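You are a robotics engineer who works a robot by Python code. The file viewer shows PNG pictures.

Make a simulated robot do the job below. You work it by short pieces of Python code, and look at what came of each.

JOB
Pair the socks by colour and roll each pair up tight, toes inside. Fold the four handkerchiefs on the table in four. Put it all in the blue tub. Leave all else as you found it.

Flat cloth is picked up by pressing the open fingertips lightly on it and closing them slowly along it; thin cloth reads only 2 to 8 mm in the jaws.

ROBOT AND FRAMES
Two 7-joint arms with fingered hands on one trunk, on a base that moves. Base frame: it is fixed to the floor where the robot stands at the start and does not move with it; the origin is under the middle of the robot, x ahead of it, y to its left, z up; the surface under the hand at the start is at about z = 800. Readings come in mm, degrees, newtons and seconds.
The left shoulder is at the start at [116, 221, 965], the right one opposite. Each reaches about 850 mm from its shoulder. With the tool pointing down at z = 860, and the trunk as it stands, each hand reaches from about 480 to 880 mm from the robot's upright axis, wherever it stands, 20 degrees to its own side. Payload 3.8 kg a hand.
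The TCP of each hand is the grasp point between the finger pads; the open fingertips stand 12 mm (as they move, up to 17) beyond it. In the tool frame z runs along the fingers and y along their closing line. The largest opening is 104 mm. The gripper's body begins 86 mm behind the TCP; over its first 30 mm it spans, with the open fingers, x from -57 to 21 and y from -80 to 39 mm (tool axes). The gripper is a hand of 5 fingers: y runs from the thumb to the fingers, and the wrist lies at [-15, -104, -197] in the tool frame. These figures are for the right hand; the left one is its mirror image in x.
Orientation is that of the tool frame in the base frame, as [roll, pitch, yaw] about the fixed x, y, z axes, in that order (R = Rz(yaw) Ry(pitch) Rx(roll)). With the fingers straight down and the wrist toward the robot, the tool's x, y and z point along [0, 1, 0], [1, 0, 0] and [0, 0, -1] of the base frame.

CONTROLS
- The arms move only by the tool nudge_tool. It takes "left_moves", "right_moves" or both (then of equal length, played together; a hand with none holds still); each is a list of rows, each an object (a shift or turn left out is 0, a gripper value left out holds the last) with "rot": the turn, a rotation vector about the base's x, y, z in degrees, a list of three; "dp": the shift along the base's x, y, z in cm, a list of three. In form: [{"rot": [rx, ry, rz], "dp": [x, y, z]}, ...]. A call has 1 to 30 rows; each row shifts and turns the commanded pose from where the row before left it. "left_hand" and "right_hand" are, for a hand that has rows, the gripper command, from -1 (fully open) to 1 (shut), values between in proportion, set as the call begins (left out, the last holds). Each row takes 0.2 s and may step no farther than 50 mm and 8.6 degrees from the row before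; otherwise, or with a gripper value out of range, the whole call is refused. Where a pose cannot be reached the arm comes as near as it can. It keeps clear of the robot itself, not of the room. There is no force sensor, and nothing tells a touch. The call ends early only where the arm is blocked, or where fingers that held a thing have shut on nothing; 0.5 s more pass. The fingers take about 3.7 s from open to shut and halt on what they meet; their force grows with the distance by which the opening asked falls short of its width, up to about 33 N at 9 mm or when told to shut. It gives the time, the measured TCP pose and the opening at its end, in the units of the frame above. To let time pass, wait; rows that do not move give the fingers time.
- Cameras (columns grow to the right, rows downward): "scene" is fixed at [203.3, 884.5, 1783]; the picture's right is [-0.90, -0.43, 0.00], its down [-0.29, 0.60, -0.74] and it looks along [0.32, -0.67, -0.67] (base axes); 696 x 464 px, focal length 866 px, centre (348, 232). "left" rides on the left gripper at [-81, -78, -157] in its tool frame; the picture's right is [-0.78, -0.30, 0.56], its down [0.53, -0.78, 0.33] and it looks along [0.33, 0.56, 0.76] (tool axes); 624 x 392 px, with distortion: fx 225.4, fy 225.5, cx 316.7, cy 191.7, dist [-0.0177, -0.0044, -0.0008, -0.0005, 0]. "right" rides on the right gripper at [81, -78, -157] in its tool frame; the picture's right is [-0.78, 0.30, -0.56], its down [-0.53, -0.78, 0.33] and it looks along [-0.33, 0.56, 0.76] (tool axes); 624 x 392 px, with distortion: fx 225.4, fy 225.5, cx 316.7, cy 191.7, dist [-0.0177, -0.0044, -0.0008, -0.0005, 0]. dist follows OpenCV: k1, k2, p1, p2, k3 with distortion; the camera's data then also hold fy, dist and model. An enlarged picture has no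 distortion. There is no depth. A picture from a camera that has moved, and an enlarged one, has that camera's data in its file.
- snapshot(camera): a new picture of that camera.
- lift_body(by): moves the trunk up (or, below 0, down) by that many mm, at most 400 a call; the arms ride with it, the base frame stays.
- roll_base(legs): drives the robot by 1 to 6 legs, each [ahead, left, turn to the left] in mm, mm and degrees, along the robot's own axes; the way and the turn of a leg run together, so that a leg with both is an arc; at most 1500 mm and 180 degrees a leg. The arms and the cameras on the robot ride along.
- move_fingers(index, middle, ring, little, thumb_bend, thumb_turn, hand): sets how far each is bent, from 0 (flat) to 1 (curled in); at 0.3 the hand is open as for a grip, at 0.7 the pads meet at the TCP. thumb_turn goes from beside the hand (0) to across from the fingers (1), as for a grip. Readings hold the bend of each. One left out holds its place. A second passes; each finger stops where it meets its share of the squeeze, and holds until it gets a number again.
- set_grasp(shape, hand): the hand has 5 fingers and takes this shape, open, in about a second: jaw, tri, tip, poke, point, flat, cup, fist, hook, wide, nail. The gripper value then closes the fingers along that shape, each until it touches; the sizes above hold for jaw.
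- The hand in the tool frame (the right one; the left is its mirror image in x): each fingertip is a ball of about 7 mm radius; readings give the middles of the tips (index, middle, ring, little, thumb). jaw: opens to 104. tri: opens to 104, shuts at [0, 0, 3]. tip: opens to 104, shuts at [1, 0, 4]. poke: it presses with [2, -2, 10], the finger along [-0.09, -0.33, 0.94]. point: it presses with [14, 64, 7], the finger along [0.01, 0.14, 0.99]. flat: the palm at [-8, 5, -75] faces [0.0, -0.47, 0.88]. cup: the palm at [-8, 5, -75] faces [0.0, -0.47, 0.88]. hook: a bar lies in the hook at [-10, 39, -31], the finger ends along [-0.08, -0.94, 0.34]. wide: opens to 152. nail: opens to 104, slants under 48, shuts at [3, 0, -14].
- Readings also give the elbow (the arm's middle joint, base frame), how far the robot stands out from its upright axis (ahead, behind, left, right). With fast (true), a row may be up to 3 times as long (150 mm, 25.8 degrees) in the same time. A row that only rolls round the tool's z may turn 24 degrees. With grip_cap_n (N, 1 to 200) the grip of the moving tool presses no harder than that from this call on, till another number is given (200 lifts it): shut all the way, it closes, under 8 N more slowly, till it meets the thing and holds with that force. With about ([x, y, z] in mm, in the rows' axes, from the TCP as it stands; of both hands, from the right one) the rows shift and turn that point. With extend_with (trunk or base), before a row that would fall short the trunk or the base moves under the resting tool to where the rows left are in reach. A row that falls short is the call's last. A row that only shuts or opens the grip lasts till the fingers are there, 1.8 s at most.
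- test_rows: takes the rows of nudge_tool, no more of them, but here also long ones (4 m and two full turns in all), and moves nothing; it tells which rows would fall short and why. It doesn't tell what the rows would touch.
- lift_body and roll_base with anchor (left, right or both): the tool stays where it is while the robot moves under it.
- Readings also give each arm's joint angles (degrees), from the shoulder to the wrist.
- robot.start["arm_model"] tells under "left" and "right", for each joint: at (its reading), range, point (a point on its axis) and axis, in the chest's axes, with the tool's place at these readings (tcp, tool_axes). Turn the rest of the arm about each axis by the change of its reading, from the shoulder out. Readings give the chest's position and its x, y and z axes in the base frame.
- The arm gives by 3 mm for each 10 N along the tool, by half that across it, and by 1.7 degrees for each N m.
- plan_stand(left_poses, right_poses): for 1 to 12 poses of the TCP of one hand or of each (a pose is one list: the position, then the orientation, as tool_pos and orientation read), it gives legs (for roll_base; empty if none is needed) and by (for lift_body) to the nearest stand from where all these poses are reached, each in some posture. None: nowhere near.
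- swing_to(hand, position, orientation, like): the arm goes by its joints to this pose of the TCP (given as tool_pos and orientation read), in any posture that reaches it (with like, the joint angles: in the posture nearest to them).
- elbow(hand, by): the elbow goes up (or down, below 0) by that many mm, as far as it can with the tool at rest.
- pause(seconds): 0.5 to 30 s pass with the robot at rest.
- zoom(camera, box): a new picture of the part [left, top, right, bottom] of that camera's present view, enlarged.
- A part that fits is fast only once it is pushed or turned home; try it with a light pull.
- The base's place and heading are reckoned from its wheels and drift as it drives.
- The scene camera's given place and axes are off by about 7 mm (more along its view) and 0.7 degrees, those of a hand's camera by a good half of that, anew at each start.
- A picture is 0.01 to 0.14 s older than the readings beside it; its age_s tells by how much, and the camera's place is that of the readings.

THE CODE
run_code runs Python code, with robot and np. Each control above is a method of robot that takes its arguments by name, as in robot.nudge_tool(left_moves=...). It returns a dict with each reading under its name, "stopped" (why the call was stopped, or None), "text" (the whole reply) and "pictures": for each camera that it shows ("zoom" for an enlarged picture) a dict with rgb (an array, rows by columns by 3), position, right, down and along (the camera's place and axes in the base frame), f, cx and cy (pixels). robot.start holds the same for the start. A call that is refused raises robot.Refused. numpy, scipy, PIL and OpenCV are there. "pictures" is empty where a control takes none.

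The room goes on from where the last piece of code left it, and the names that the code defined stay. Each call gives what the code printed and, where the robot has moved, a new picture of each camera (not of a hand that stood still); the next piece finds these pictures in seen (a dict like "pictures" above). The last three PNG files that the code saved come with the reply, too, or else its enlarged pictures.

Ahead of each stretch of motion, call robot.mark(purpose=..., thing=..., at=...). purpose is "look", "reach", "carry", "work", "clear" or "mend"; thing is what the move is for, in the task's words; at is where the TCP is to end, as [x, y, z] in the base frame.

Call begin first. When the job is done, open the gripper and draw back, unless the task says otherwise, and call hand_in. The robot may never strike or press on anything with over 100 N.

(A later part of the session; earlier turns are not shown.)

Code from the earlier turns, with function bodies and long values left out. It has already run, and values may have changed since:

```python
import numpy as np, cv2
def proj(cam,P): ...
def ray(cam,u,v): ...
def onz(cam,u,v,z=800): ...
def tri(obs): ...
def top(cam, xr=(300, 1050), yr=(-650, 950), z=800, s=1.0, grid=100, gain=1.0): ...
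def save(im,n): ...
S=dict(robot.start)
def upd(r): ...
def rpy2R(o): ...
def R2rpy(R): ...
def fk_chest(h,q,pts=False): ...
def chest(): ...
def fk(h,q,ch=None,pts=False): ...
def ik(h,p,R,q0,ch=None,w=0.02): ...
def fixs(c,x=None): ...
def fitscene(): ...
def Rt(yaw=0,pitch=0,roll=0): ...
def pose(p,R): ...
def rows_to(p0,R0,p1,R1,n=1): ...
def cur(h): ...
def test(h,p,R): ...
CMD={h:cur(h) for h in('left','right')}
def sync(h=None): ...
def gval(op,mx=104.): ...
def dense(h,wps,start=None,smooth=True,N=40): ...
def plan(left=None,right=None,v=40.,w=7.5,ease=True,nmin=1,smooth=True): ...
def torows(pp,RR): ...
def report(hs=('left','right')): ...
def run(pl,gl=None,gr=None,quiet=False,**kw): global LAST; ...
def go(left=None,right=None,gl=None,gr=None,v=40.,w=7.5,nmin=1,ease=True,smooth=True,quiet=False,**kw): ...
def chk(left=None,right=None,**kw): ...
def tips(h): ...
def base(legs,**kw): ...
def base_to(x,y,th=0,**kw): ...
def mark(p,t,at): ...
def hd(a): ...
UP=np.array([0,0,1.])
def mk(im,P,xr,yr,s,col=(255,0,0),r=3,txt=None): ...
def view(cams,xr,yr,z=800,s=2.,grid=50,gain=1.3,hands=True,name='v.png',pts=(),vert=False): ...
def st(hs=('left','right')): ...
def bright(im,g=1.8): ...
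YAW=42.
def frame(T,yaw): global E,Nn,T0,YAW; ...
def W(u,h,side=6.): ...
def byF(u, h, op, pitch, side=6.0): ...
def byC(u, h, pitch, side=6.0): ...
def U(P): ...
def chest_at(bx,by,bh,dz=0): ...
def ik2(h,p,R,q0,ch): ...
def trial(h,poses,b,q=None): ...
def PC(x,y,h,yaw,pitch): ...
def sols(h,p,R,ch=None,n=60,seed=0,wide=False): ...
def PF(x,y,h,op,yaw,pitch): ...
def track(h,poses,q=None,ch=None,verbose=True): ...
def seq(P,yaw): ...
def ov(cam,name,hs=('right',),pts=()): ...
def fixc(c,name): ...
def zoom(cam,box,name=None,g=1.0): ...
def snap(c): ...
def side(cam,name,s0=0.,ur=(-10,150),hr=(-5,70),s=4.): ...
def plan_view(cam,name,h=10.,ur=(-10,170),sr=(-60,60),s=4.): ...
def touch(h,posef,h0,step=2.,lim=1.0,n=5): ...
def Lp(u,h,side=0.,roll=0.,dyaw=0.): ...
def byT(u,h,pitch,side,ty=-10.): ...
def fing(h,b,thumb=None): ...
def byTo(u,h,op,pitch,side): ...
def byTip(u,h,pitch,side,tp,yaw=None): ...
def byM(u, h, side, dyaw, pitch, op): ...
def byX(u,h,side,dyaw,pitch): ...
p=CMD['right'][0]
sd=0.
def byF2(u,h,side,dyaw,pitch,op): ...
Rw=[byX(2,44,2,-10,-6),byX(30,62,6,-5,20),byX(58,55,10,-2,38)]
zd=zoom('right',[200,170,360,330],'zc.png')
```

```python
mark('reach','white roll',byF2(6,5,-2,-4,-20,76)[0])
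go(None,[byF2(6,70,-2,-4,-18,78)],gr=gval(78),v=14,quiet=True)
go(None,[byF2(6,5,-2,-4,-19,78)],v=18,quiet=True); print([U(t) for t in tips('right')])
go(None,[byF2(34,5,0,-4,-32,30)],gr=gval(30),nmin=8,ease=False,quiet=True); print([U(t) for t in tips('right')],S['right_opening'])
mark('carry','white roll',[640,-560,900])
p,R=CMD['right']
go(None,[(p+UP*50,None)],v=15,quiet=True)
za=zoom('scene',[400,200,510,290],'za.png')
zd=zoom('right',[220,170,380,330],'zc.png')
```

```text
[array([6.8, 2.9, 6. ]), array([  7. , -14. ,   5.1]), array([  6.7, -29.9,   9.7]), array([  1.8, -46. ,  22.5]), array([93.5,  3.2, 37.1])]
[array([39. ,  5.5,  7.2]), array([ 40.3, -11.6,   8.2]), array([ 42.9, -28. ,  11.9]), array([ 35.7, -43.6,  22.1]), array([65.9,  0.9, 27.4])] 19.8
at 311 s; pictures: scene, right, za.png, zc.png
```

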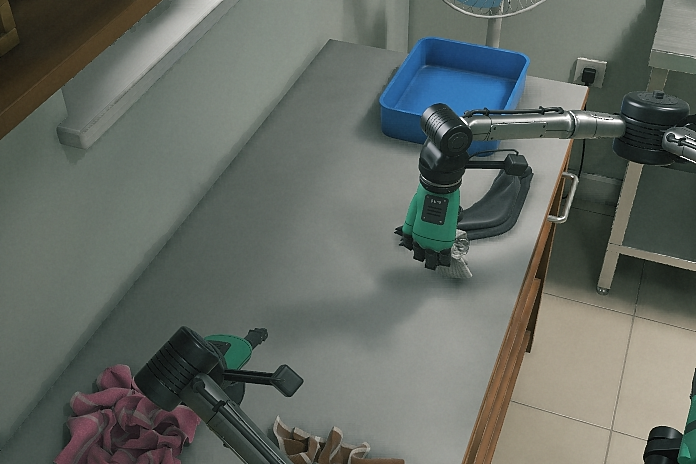

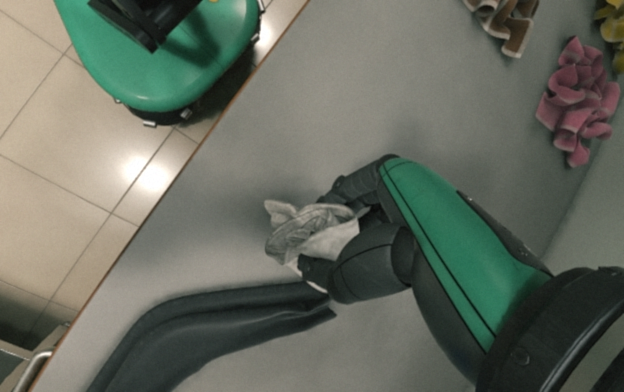

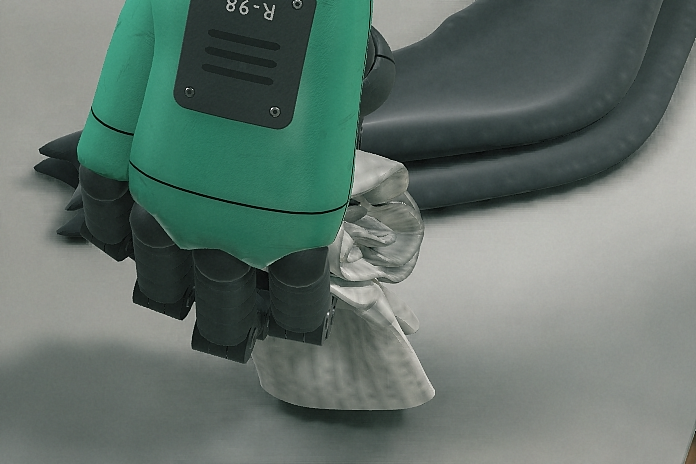

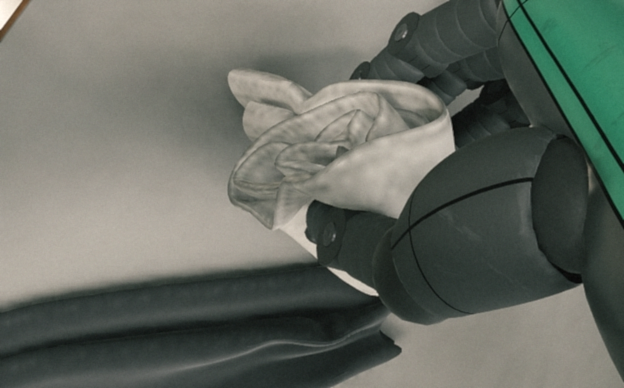

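```python
mark('carry','white roll',[700,-560,965])
db=np.array([47,-363,0.])
tgt=np.array([705,-545,965.])
Rw=[(CMD['right'][0]+[10,-5,70],Rt(88,-22)),(tgt-db,Rt(70,-10))]
L=[([600,410,950],Rt(-66)),([570,470,960],Rt(-60))]
if chk(L,Rw): go(L,Rw,gl=gval(70))
base_to(30,-230,0)
report()
c=snap('right'); sc=snap('scene')
view([c,sc],(500,850),(-720,-330),z=875,s=1.7,gain=1.2)
```

```text
9 rows: every row is in reach
left fingertips at the last pose, as now bent (base frame): [[607.0, 382.0, 985.0], [573.0, 481.0, 1019.0], [586.0, 491.0, 1025.0], [595.0, 497.0, 1029.0], [548.0, 507.0, 959.0]]
right fingertips at the last pose, as now bent (base frame): [[658.0, -167.0, 957.0], [673.0, -174.0, 958.0], [687.0, -183.0, 962.0], [703.0, -184.0, 974.0], [652.0, -200.0, 964.0]]
left: tcp [568.4 470.2 961.2] err [-1.6  0.2  1.2] rot [ 0.1 -0.4  0.1] open 70.8 elbow [ 214.  596. 1062.] q [ 81  61 -50  77 102 -83 -47]
right: tcp [ 656.5 -183.3  963.5] err [-1.5 -1.3 -1.5] rot [ 0.1  0.2 -0.1] open 16.8 elbow [ 332. -167. 1136.] q [105  20 -52  11  79 -95 -77]
base [36.1, -224.9, -0.3] None
left: tcp [617.5 113.7 960.6] err [0. 0. 0.] rot [0. 0. 0.] open 70.8 elbow [ 264.  237. 1062.] q [ 81  60 -50  76 102 -83 -47]
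right: tcp [ 706.5 -539.3  964.8] err [0. 0. 0.] rot [0. 0. 0.] open 16.8 elbow [ 382. -525. 1136.] q [105  20 -52  11  79 -95 -77]
at 316 s; pictures: scene, right, left, v.png
```

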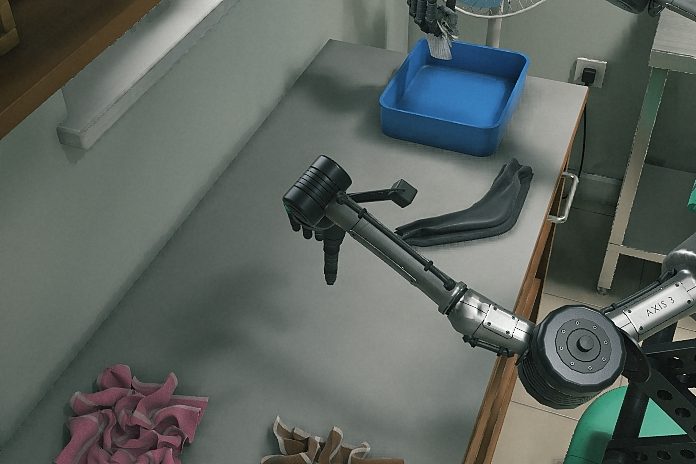

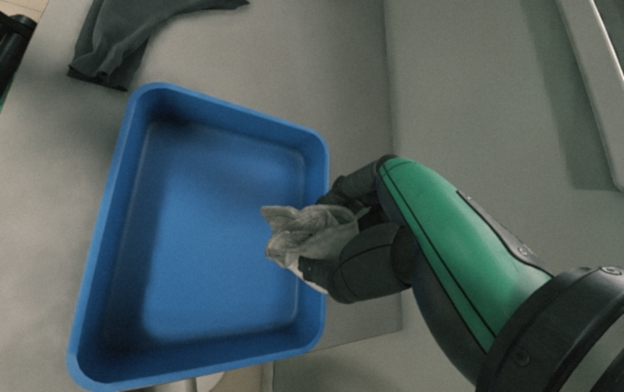

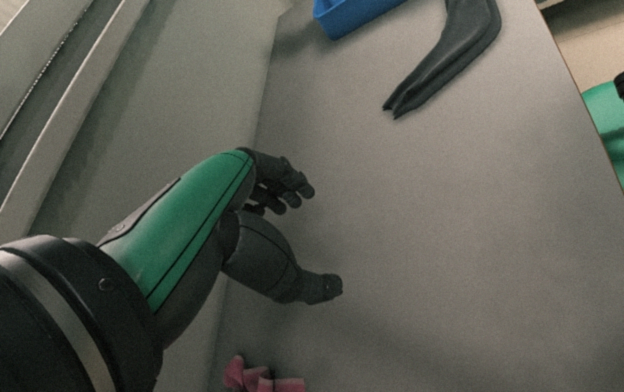

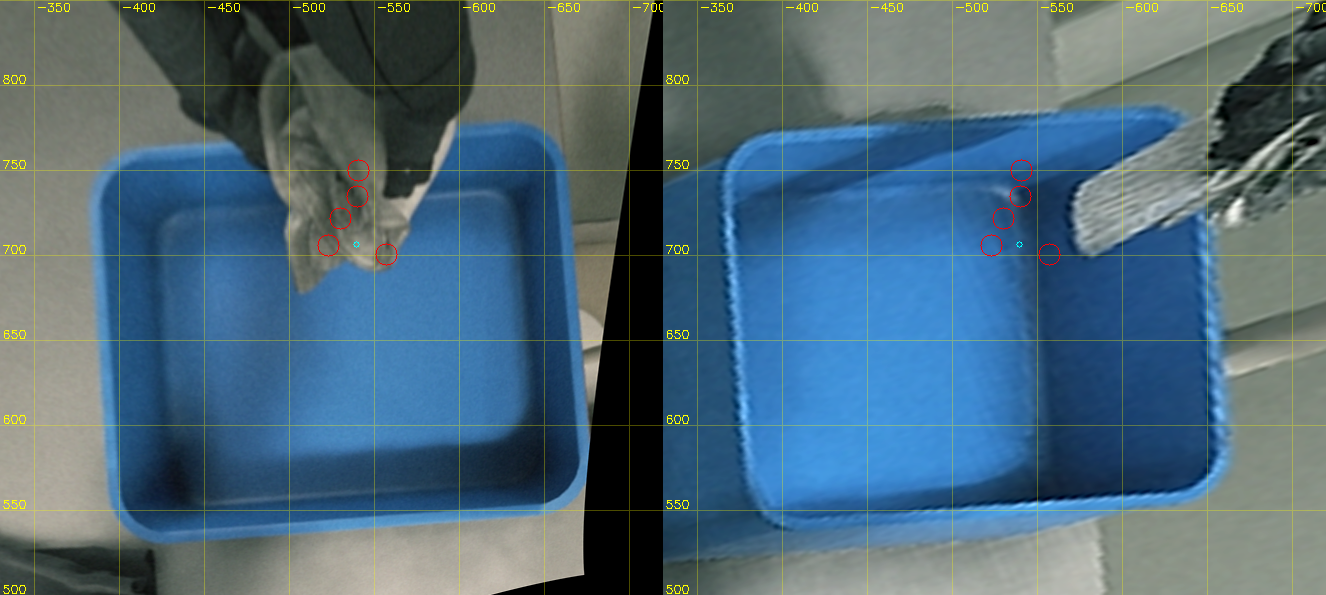

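```python
Rw=[([672,-585,925],Rt(25,-20)),([660,-598,872],Rt(5,-25)),([678,-598,842],Rt(4,-25)),([695,-598,823],Rt(4,-25))]
mark('carry','white roll',Rw[-1][0])
if chk(None,Rw): go(None,Rw,v=[30,25,12,10])
zd=zoom('right',[180,150,400,350],'zc.png')
za=zoom('scene',[390,20,540,140],'za.png')
```

```text
12 rows: every row is in reach
right fingertips at the last pose, as now bent (base frame): [[707.0, -593.0, 812.0], [706.0, -610.0, 813.0], [706.0, -626.0, 818.0], [713.0, -640.0, 828.0], [677.0, -601.0, 827.0]]
right: tcp [ 694.8 -599.6  822.2] err [-0.2 -1.6 -0.8] rot [-0.   0.2 -0.1] open 16.7 elbow [ 357. -580. 1044.] q [ 85  31 -55  35  62 -81  -6]
at 320 s; pictures: scene, right, zc.png, za.png
```

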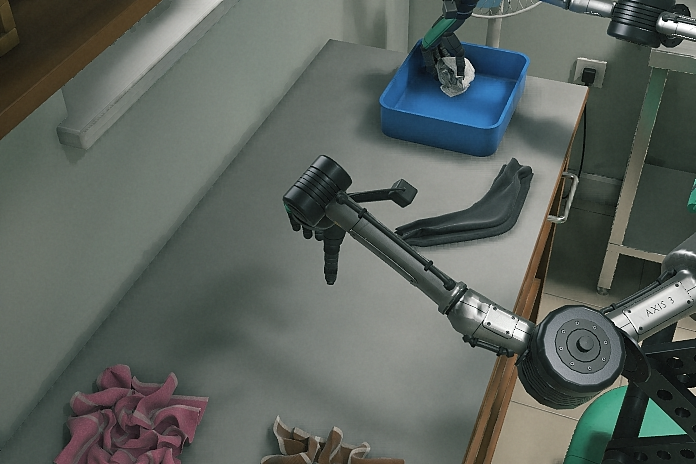

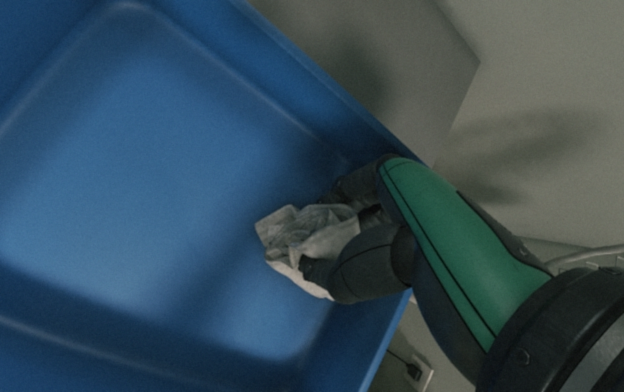

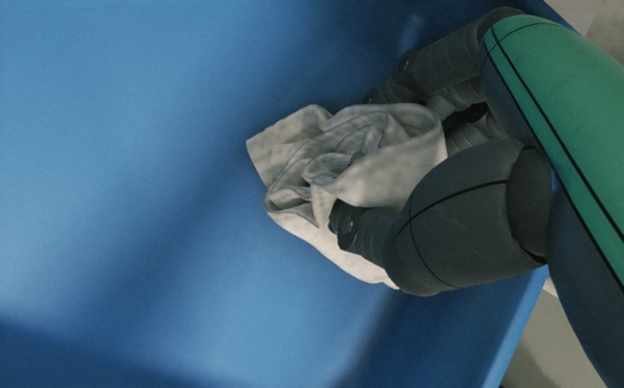

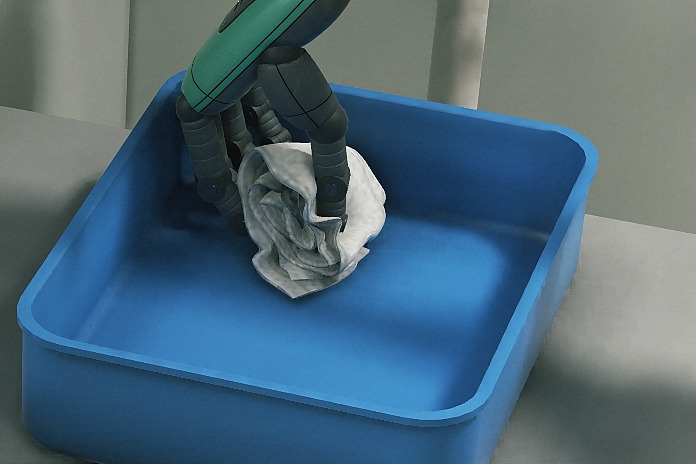

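```python
mark('clear','white roll',[690,-590,930])
go(None,[([692,-598,823],Rt(4,-6))],gr=gval(66),nmin=8,ease=False,quiet=True); print(S['right_opening'])
go(None,[([692,-596,870],Rt(4,-4)),([685,-575,925],Rt(8,-2))],v=18,quiet=True)
za=zoom('scene',[410,35,520,115],'za.png')
zd=zoom('right',[200,170,380,350],'zc.png')
c=snap('left'); view([c],(430,680),(-420,-70),z=806,s=2.5,gain=1.7,hands=False)
```

```text
63.8
at 325 s; pictures: scene, right, za.png, zc.png, v.png
```

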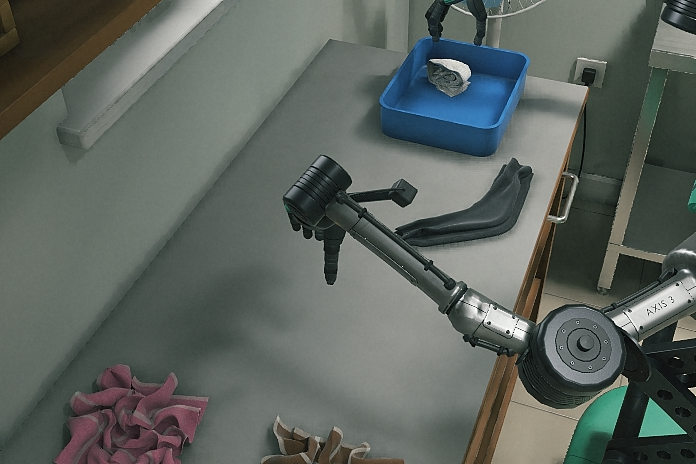

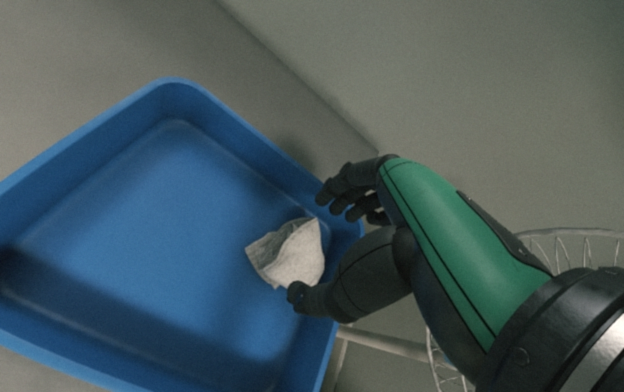

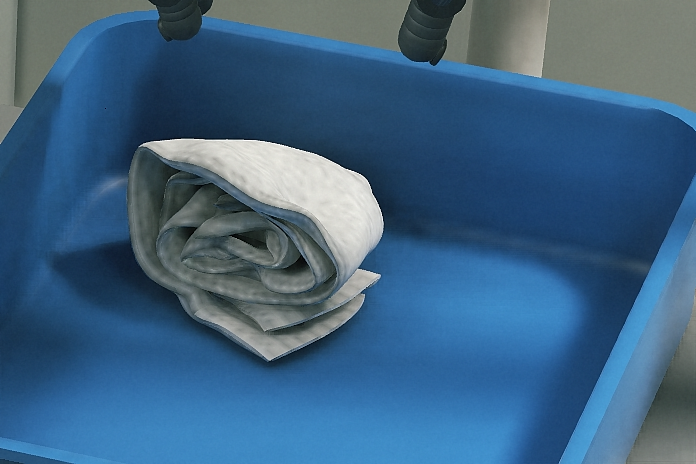

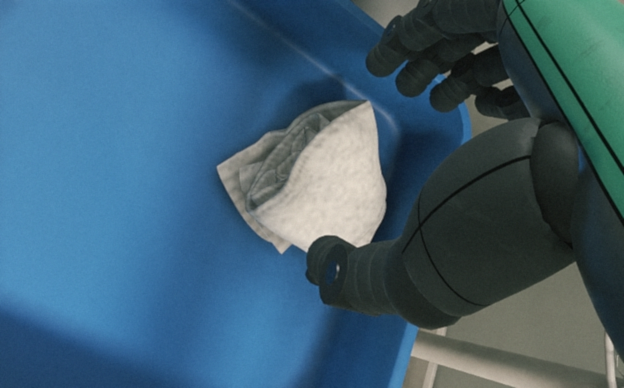

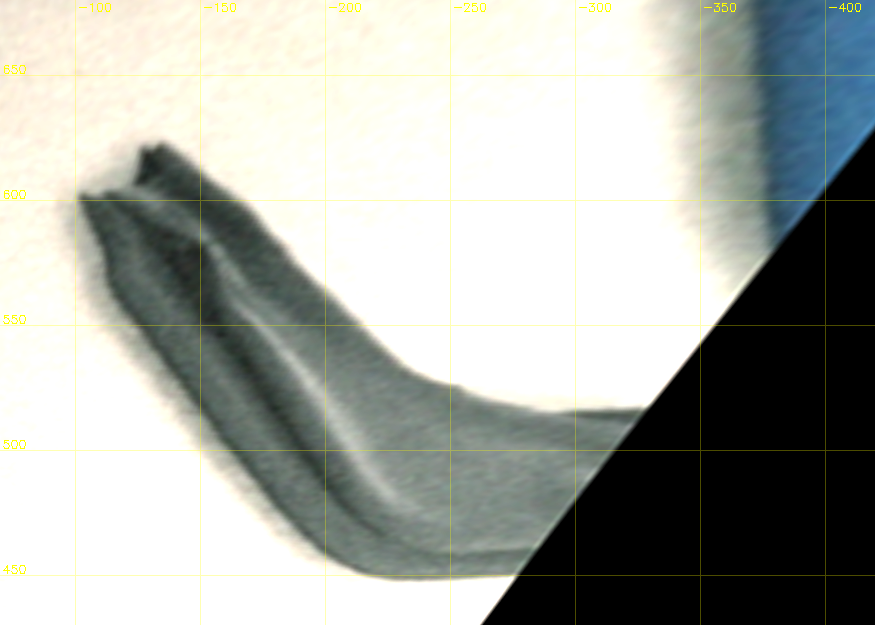

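```python
frame([611,-117],41.); sd=3.
Rw=[([640,-330,935],Rt(25,-3)),byF(-9,90,52,-5,sd),byF(-9,42,52,-5,sd)]
mark('reach','toes of the black pair',Rw[-1][0])
if chk(None,Rw): go(None,Rw,gr=gval(52),v=[42,42,25])
zd=zoom('right',[220,170,380,330],'zb.png',2.0)
za=zoom('scene',[365,185,485,265],'za.png',1.8)
save(bright(np.concatenate([plan_view(za,None,6,ur=(-30,150)),plan_view(zd,None,6,ur=(-30,150))],0),1.8),'v.png')
```

```text
15 rows: every row is in reach
right fingertips at the last pose, as now bent (base frame): [[616.0, -101.0, 838.0], [628.0, -114.0, 838.0], [639.0, -127.0, 841.0], [651.0, -134.0, 853.0], [560.0, -158.0, 846.0]]
right: tcp [ 591.8 -131.9  844.9] err [ 0.5 -1.7 -1. ] rot [-0.1 -0.1  0. ] open 51.4 elbow [ 373. -481.  995.] q [ 78  12 -69  83  52 -73  24]
at 329 s; pictures: scene, right, zb.png, za.png, v.png
```

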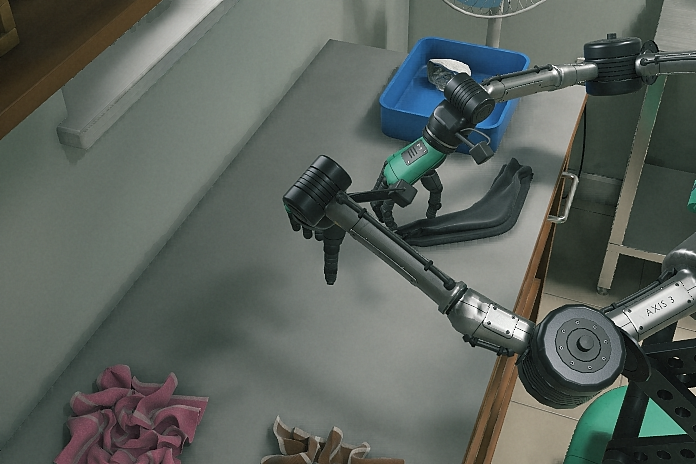

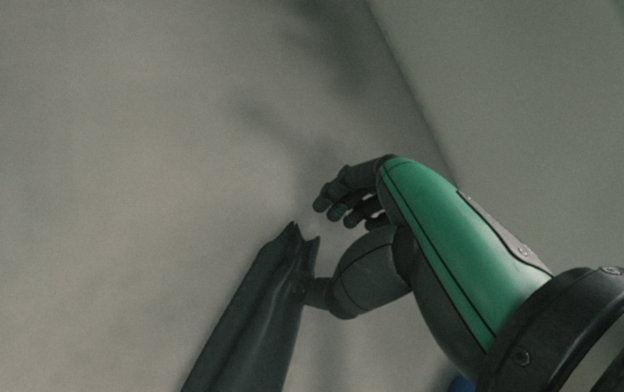

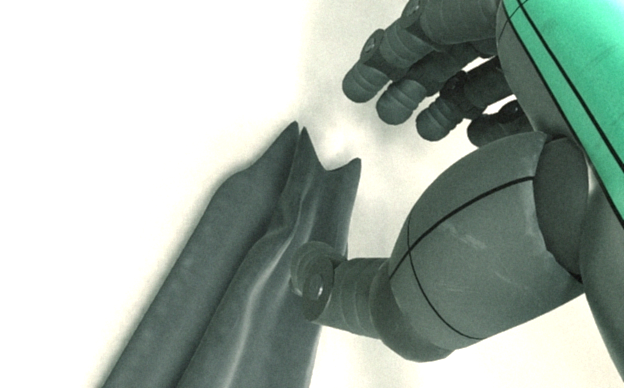

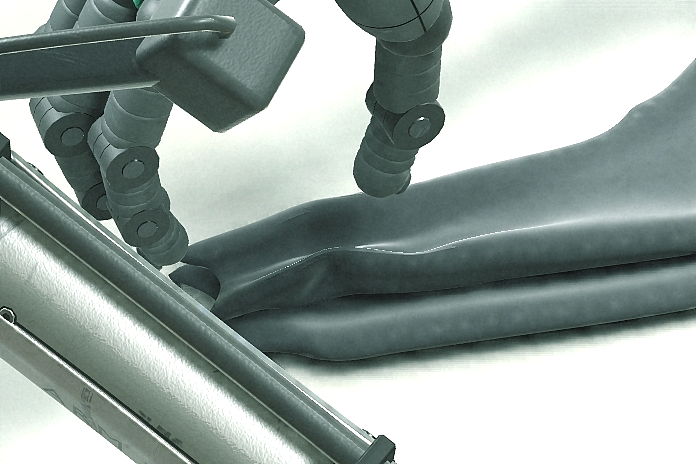

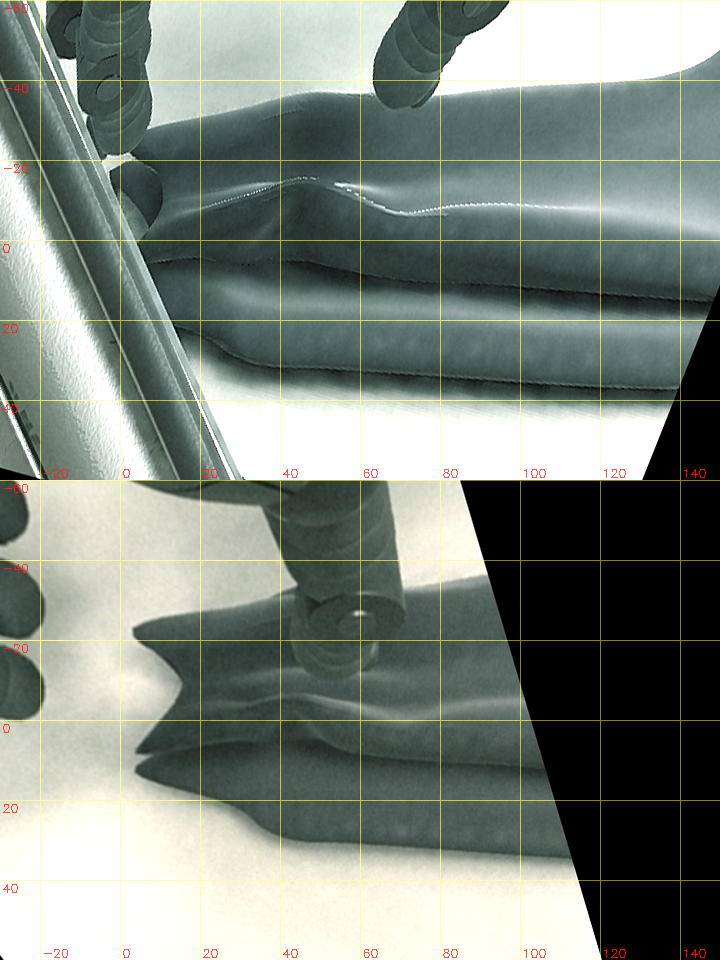

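```python
sd=-2.
mark('reach','toes of the black pair',byF(-7,4.5,52,-6,sd)[0])
hc,e=touch('right',lambda h:byF(-7,h,52,-6,sd),5.)
mark('work','black pair',byF(45,hc+.5,0,-26,sd)[0])
go(None,[byF(20,hc+.7,26,-11,sd),byF(46,hc+.7,0,-26,sd)],gr=1,nmin=12,ease=False,quiet=True); st(['right']); print([U(t) for t in tips('right')])
zd=zoom('right',[230,180,370,320],'zb.png',1.9)
za=zoom('scene',[385,190,495,263],'za.png',1.8)
zc=zoom('left',[350,40,470,140],'zc.png',1.8)
```

```text
h 5.0 give 0.8 tip [ 4.9  5.6 12.3]
  h 3.0 give 2.5 tip [ 4.4  5.  11.9]
right cmd z 807.4 err [ 5.2  4.2 13.9] rot [ 2.5 -2.5 -0.5] tipz [802.3 814.3 821.3 831.9 820.8] open 9.6 [0.44, 0.7, 0.72, 0.72, 0.7, 1.0]
[array([5.9, 2.8, 5.3]), array([ 43.8, -13.2,  17.3]), array([ 44.9, -29.5,  24.3]), array([ 38.7, -45. ,  34.9]), array([52.4, -0.7, 23.8])]
at 333 s; pictures: scene, right, zb.png, za.png, zc.png
```

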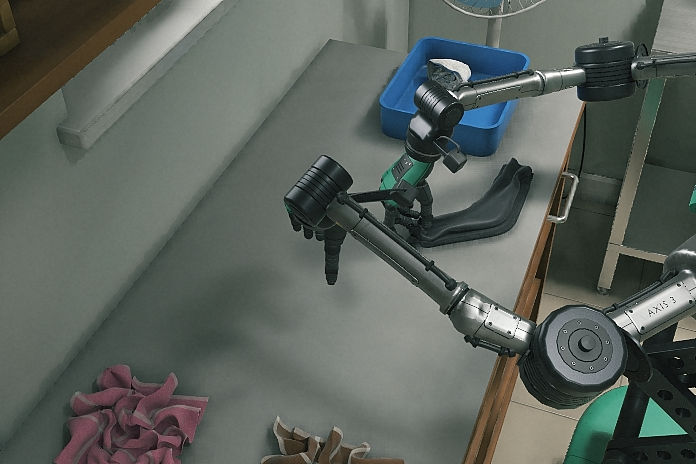

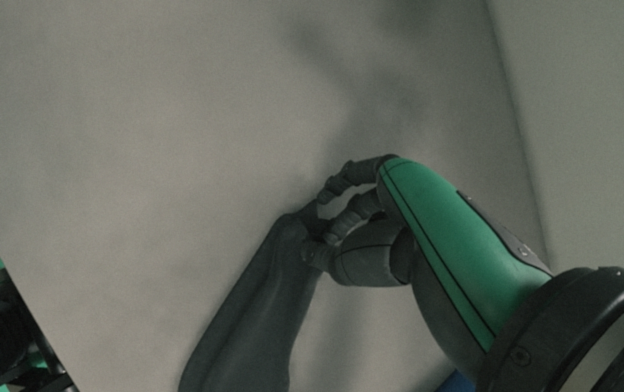

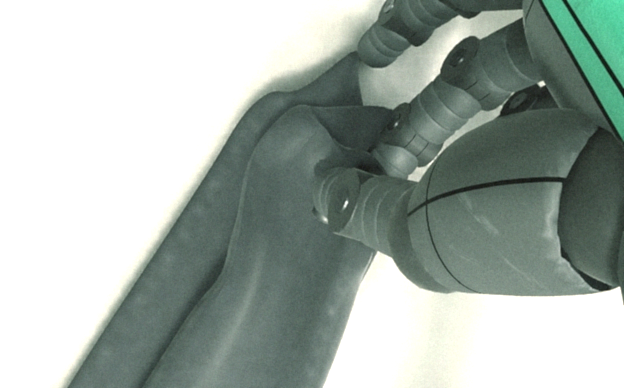

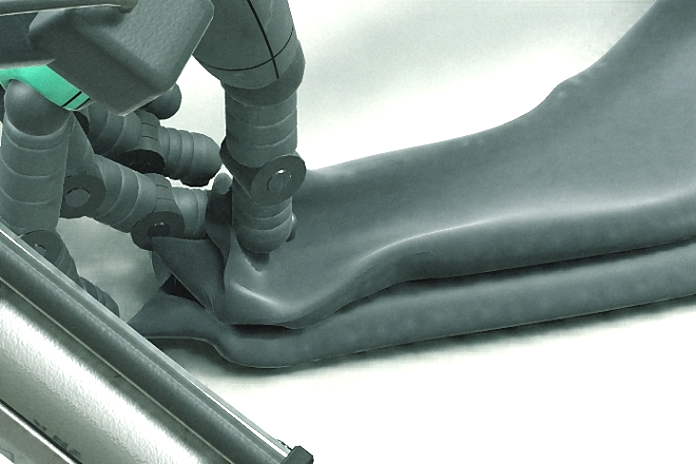

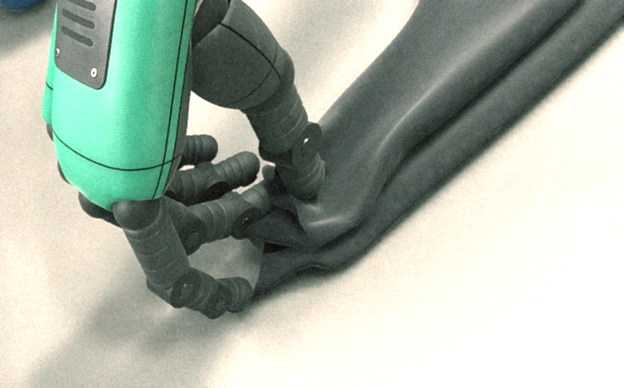

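```python
mark('mend','toes of the black pair',byF(-8,8,53,-5,sd)[0])
go(None,[byF(30,20,14,-12,sd),byF(-8,14,53,-3,sd)],gr=gval(53),nmin=6,quiet=True,grip_cap_n=200); st(['right']); print([U(t) for t in tips('right')])
zd=zoom('right',[230,180,370,320],'zb.png',1.9)
za=zoom('scene',[385,190,495,263],'za.png',1.8)
zc=zoom('left',[350,40,470,140],'zc.png',1.8)
```

```text
right cmd z 816.7 err [ 0.3 -1.7 -0.2] rot [ 0.1 -0.1  0. ] tipz [810.2 809.9 814.2 826.3 814.5] open 52.7 [0.49, 0.5, 0.5, 0.5, 0.5, 1.0]
[array([-7.5,  1.6, 13.2]), array([ -7.1, -14.6,  12.9]), array([ -7.5, -31.2,  17.2]), array([-10.1, -45.4,  29.3]), array([61.8, -3.4, 17.5])]
at 335 s; pictures: scene, right, zb.png, za.png, zc.png
```

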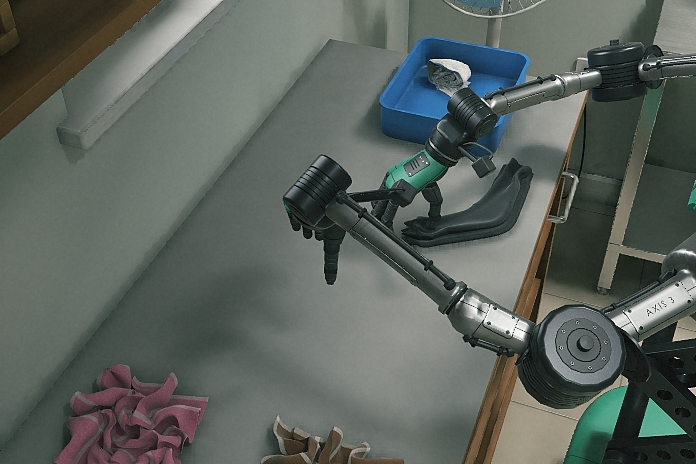

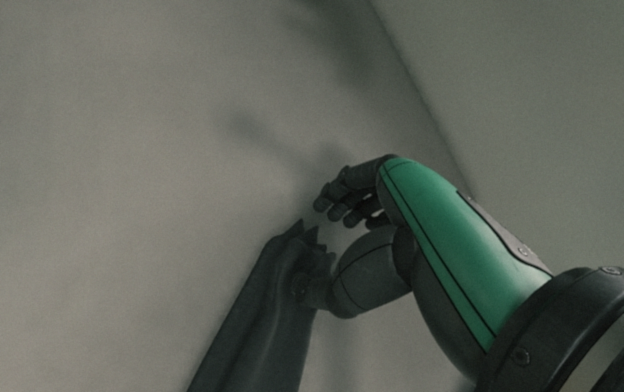

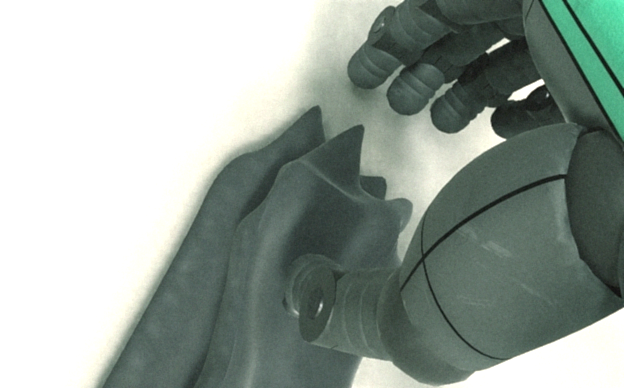

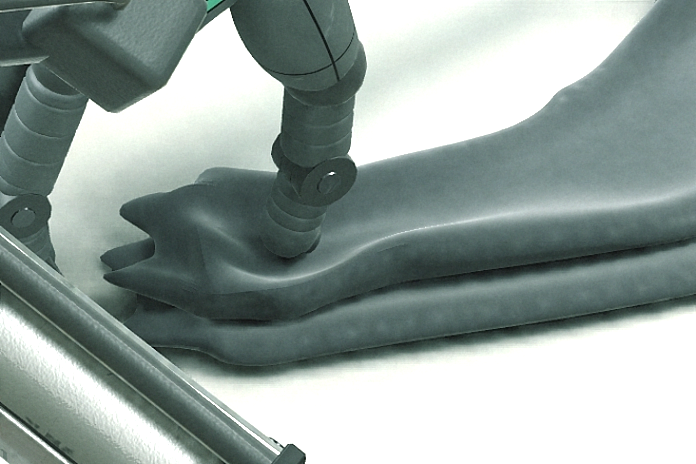

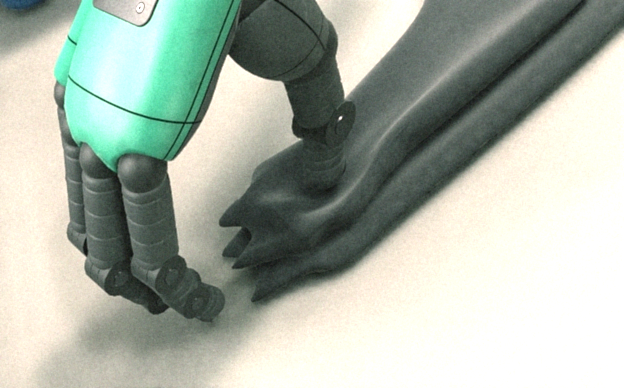

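```python
import time
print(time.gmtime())
import inspect
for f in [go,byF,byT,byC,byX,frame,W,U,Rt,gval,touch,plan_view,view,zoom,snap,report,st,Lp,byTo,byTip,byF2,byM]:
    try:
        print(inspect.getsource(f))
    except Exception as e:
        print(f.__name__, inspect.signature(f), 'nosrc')
st('right') if True else None
```

```text
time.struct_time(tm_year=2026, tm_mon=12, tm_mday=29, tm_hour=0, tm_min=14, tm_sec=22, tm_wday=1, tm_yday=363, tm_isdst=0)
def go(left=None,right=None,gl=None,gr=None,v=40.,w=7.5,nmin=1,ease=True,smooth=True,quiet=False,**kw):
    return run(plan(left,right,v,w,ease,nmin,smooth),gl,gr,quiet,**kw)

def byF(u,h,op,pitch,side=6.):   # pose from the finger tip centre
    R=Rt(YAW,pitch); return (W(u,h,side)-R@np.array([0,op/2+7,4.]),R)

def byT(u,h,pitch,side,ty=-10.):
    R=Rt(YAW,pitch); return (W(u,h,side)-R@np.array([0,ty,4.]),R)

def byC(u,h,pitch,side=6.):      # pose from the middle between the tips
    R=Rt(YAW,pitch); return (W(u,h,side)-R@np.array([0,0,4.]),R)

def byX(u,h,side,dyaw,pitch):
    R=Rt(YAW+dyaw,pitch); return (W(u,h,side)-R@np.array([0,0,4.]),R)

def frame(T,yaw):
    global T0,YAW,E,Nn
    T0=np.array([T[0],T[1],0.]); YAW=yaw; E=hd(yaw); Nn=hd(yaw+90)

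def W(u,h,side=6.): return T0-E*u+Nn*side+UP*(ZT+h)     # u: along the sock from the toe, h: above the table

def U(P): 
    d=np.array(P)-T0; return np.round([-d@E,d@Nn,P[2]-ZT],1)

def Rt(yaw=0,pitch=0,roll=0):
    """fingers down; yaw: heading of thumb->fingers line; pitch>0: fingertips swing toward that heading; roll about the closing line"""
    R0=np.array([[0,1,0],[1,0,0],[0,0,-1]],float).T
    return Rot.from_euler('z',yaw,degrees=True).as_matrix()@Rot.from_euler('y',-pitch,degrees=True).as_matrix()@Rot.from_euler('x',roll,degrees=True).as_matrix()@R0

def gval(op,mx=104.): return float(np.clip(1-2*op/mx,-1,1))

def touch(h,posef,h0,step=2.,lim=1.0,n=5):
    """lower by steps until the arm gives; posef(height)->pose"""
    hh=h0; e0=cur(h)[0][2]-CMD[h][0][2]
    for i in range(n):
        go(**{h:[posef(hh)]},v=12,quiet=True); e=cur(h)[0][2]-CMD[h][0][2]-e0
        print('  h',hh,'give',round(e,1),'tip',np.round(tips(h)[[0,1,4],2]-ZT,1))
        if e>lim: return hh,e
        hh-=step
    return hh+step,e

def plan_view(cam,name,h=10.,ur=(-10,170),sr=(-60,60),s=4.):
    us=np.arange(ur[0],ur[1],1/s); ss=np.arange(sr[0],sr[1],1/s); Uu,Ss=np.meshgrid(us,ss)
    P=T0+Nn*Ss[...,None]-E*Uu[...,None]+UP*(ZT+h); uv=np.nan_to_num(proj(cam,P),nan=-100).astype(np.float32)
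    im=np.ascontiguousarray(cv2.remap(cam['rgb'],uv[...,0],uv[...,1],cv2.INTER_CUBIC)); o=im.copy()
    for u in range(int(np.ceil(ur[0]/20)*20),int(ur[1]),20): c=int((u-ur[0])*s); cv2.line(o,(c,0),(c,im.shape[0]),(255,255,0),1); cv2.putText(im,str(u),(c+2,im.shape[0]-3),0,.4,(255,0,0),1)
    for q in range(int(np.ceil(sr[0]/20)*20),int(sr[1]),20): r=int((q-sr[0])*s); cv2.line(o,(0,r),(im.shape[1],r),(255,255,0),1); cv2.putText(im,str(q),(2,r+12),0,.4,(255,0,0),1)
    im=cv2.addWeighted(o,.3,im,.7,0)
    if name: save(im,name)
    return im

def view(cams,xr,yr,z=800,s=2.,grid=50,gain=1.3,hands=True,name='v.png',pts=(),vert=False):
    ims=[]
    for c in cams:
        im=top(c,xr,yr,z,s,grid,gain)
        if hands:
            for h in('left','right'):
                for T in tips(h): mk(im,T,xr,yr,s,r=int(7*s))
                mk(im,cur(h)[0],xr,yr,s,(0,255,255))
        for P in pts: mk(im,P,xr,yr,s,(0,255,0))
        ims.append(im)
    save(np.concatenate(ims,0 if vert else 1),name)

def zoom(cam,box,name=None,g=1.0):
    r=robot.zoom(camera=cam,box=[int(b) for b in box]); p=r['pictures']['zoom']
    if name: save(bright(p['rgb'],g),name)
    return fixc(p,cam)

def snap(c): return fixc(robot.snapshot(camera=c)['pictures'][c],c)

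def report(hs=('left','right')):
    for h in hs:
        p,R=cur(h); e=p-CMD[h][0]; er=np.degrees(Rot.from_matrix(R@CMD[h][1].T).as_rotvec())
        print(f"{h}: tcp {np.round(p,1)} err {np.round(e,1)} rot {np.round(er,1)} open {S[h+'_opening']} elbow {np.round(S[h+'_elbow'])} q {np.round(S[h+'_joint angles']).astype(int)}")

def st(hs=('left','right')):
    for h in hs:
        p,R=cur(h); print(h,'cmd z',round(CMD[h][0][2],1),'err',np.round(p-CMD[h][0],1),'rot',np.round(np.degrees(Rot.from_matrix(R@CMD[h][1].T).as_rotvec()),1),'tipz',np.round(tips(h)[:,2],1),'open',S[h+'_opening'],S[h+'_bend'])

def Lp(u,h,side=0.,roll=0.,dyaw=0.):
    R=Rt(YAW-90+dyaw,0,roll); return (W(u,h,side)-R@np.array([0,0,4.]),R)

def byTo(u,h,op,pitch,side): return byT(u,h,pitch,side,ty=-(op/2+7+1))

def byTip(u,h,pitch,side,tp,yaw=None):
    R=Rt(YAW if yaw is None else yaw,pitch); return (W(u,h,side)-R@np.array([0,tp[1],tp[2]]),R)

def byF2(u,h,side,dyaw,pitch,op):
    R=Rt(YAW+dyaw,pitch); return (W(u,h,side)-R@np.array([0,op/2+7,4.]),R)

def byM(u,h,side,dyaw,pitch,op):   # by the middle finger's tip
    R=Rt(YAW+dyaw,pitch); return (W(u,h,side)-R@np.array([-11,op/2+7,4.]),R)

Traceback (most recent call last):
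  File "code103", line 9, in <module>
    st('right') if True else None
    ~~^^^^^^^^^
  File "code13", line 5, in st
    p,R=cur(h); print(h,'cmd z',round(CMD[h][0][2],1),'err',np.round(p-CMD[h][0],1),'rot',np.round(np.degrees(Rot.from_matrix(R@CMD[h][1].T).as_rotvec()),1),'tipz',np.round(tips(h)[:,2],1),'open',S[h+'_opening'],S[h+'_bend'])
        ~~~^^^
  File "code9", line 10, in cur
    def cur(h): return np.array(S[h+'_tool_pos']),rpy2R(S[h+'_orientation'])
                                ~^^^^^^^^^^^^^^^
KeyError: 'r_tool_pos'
at 335 s; pictures: none, as the robot has not moved
```

```python
st(('right',)); report()
cs=snap('scene'); cr=snap('right')
save(bright(cr['rgb'],1.3),'r.png')
uv=proj(cs,np.array([560,-200,805.])); print(uv)
z=zoom('scene',[uv[0]-100,uv[1]-75,uv[0]+100,uv[1]+75],'z.png',1.5)
save(cs['rgb'],'s.png')
```

```text
right cmd z 816.7 err [ 0.3 -1.7 -0.2] rot [ 0.1 -0.1  0. ] tipz [810.2 809.9 814.2 826.3 814.5] open 52.7 [0.49, 0.5, 0.5, 0.5, 0.5, 1.0]
left: tcp [617.8 111.6 961.4] err [ 0.3 -2.1  0.8] rot [0.1 0.1 0. ] open 70.8 elbow [ 264.  236. 1062.] q [ 81  60 -50  76 102 -83 -47]
right: tcp [ 593.6 -136.8  816.5] err [ 0.3 -1.7 -0.2] rot [ 0.1 -0.1  0. ] open 52.7 elbow [ 365. -491.  980.] q [ 75  14 -70  85  49 -68  25]
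[445.19525649 216.93707284]
at 335 s; pictures: r.png, z.png, s.png
```

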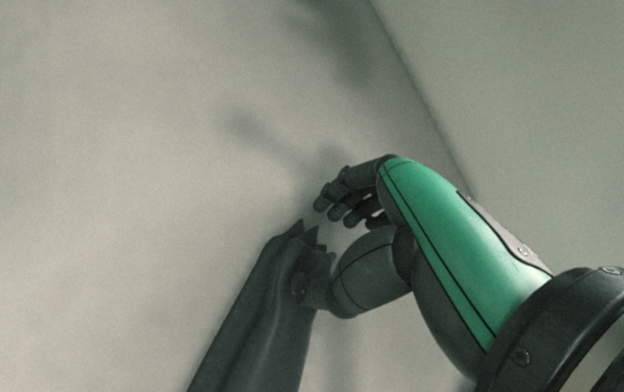

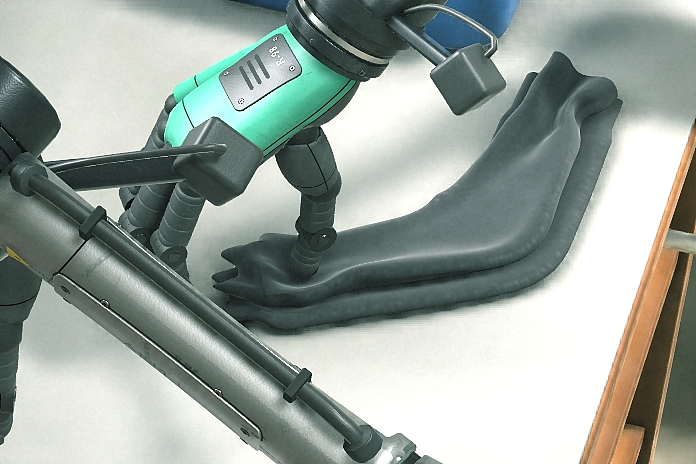

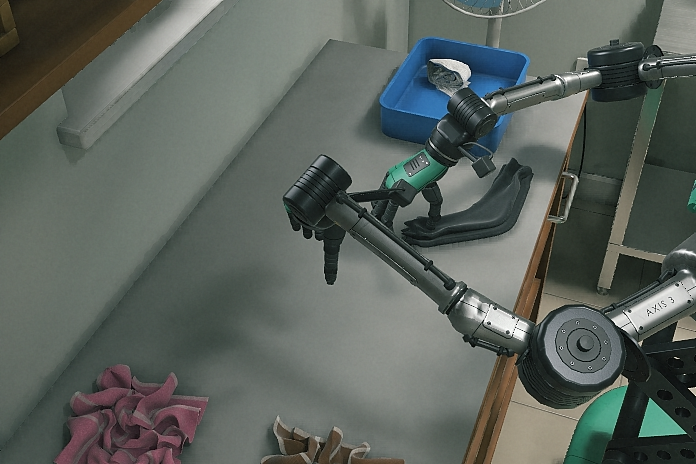

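```python
zr=zoom('right',[240,180,390,300],'zr.png',1.9)
plan_view({**zr,'rgb':bright(zr['rgb'],1.9)},'pv.png',h=6,ur=(-30,110),sr=(-50,50),s=6)
z=zoom('scene',[385,195,465,255],'z.png',1.6)
print([U(t) for t in tips('right')])
```

```text
[array([-7.5,  1.6, 13.2]), array([ -7.1, -14.6,  12.9]), array([ -7.5, -31.2,  17.2]), array([-10.1, -45.4,  29.3]), array([61.8, -3.4, 17.5])]
at 335 s; pictures: zr.png, pv.png, z.png
```

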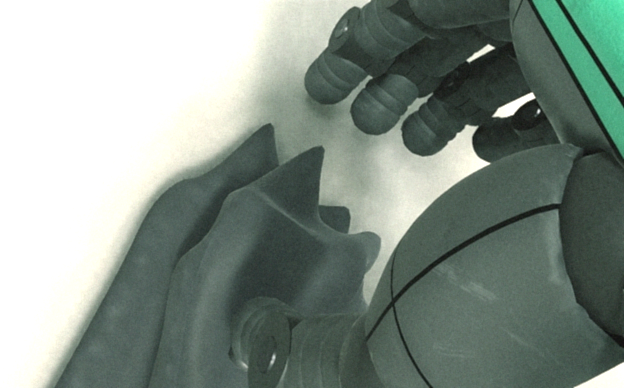

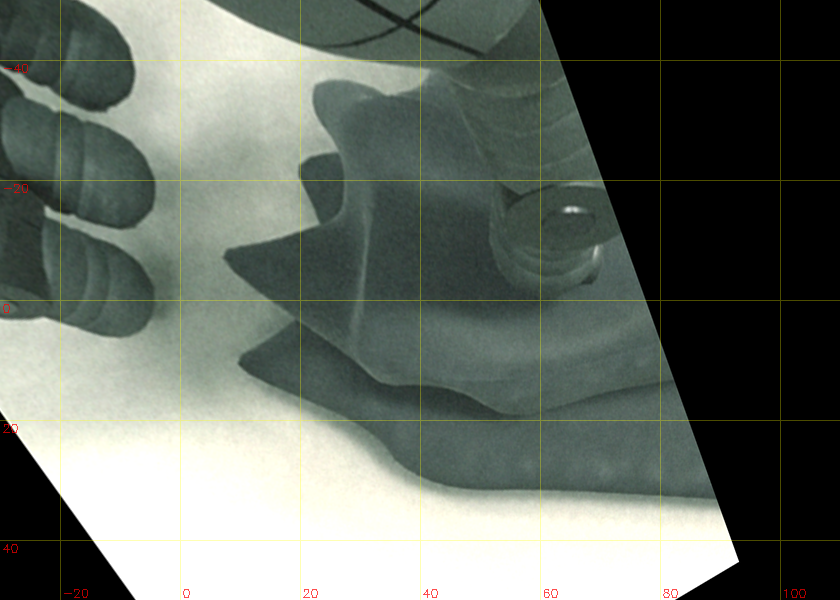

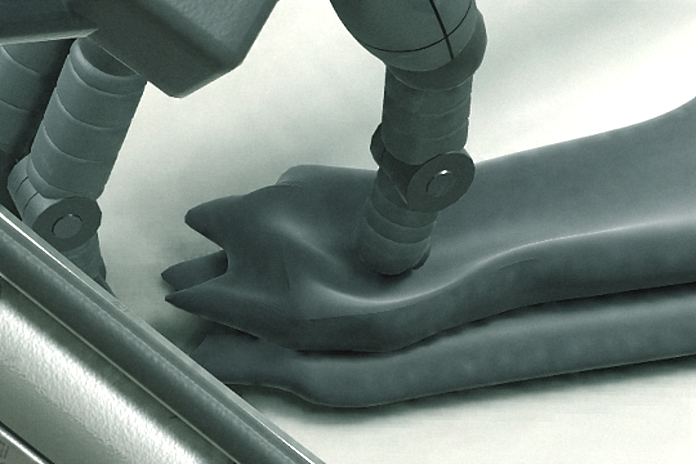

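```python
mark('work','black socks: scoop the toes',W(45,12,-2))
sd=-1.
go(right=[byF(-6,5.6,53,-7,sd)],v=8,nmin=3,quiet=True); st(('right',))
wp=[byF(4,5.4,42,-9,sd),byF(14,5.3,32,-12,sd),byF(25,5.2,22,-17,sd)]
go(right=wp,gr=gval(22),nmin=6,ease=False,quiet=True); st(('right',)); print([U(t) for t in tips('right')])
zr=zoom('right',[240,180,390,300],'zr.png',1.9)
z=zoom('scene',[385,190,465,250],'z.png',1.6)
```

```text
right cmd z 810.7 err [ 0.  -1.7 -0.6] rot [ 0.3 -0.  -0.1] tipz [801.5 801.9 805.4 817.2 810.5] open 53.2 [0.49, 0.5, 0.5, 0.5, 0.49, 1.0]
right cmd z 811.3 err [-0.1 -2.  -0.9] rot [ 0.  -0.  -0.2] tipz [802.2 803.1 808.3 818.  811.2] open 13.4 [0.66, 0.65, 0.69, 0.69, 0.65, 1.0]
[array([30.9,  3.3,  5.2]), array([ 29.6, -13.9,   6.1]), array([ 34.1, -30.1,  11.3]), array([ 27.9, -45.9,  21. ]), array([56.8, -2.8, 14.2])]
at 338 s; pictures: scene, right, zr.png, z.png
```

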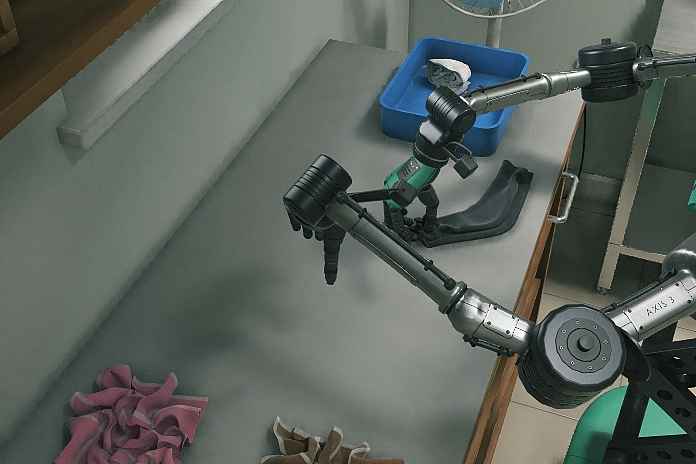

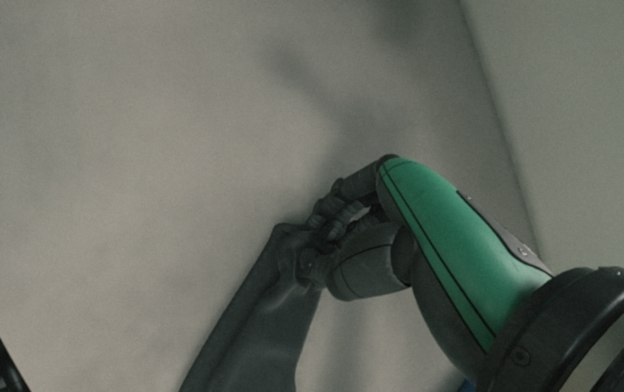

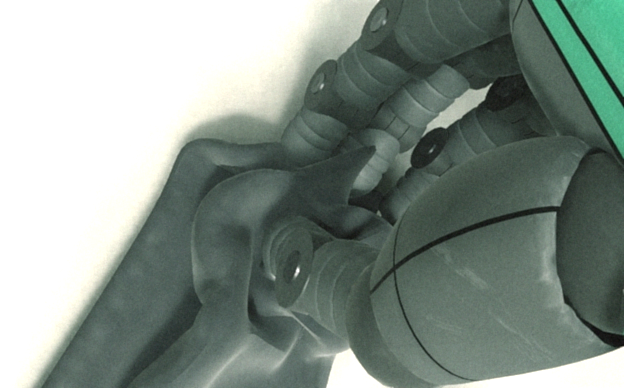

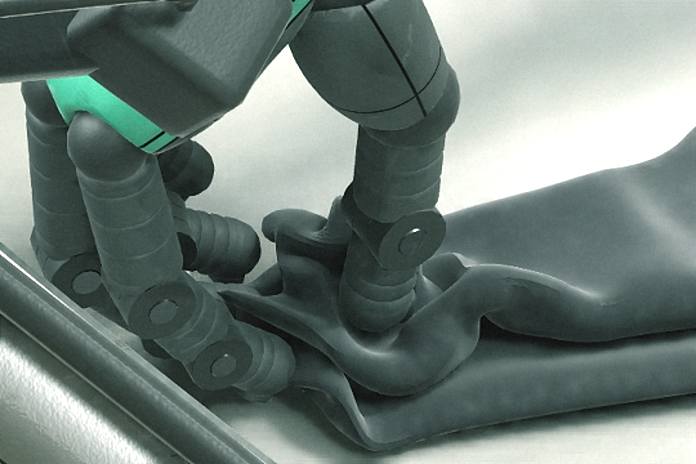

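```python
wp=[byF(38,5.4,7,-25,sd),byF(46,5.6,0,-34,sd)]
go(right=wp,gr=1.0,nmin=6,ease=False,quiet=True); st(('right',)); print([U(t) for t in tips('right')])
zr=zoom('right',[240,180,390,300],'zr.png',1.9)
z=zoom('scene',[385,190,465,250],'z.png',1.6)
```

```text
right cmd z 809.8 err [ 1.5 -1.5  2.1] rot [ 0.4 -0.2 -0.2] tipz [803.  806.1 809.1 817.9 812.2] open 3.6 [0.68, 0.71, 0.71, 0.71, 0.69, 1.0]
[array([43.5,  4.3,  6. ]), array([ 46.6, -13.9,   9.1]), array([ 46.6, -30.2,  12.1]), array([ 37.9, -46. ,  20.9]), array([51.4, -2.2, 15.2])]
at 340 s; pictures: scene, right, zr.png, z.png
```

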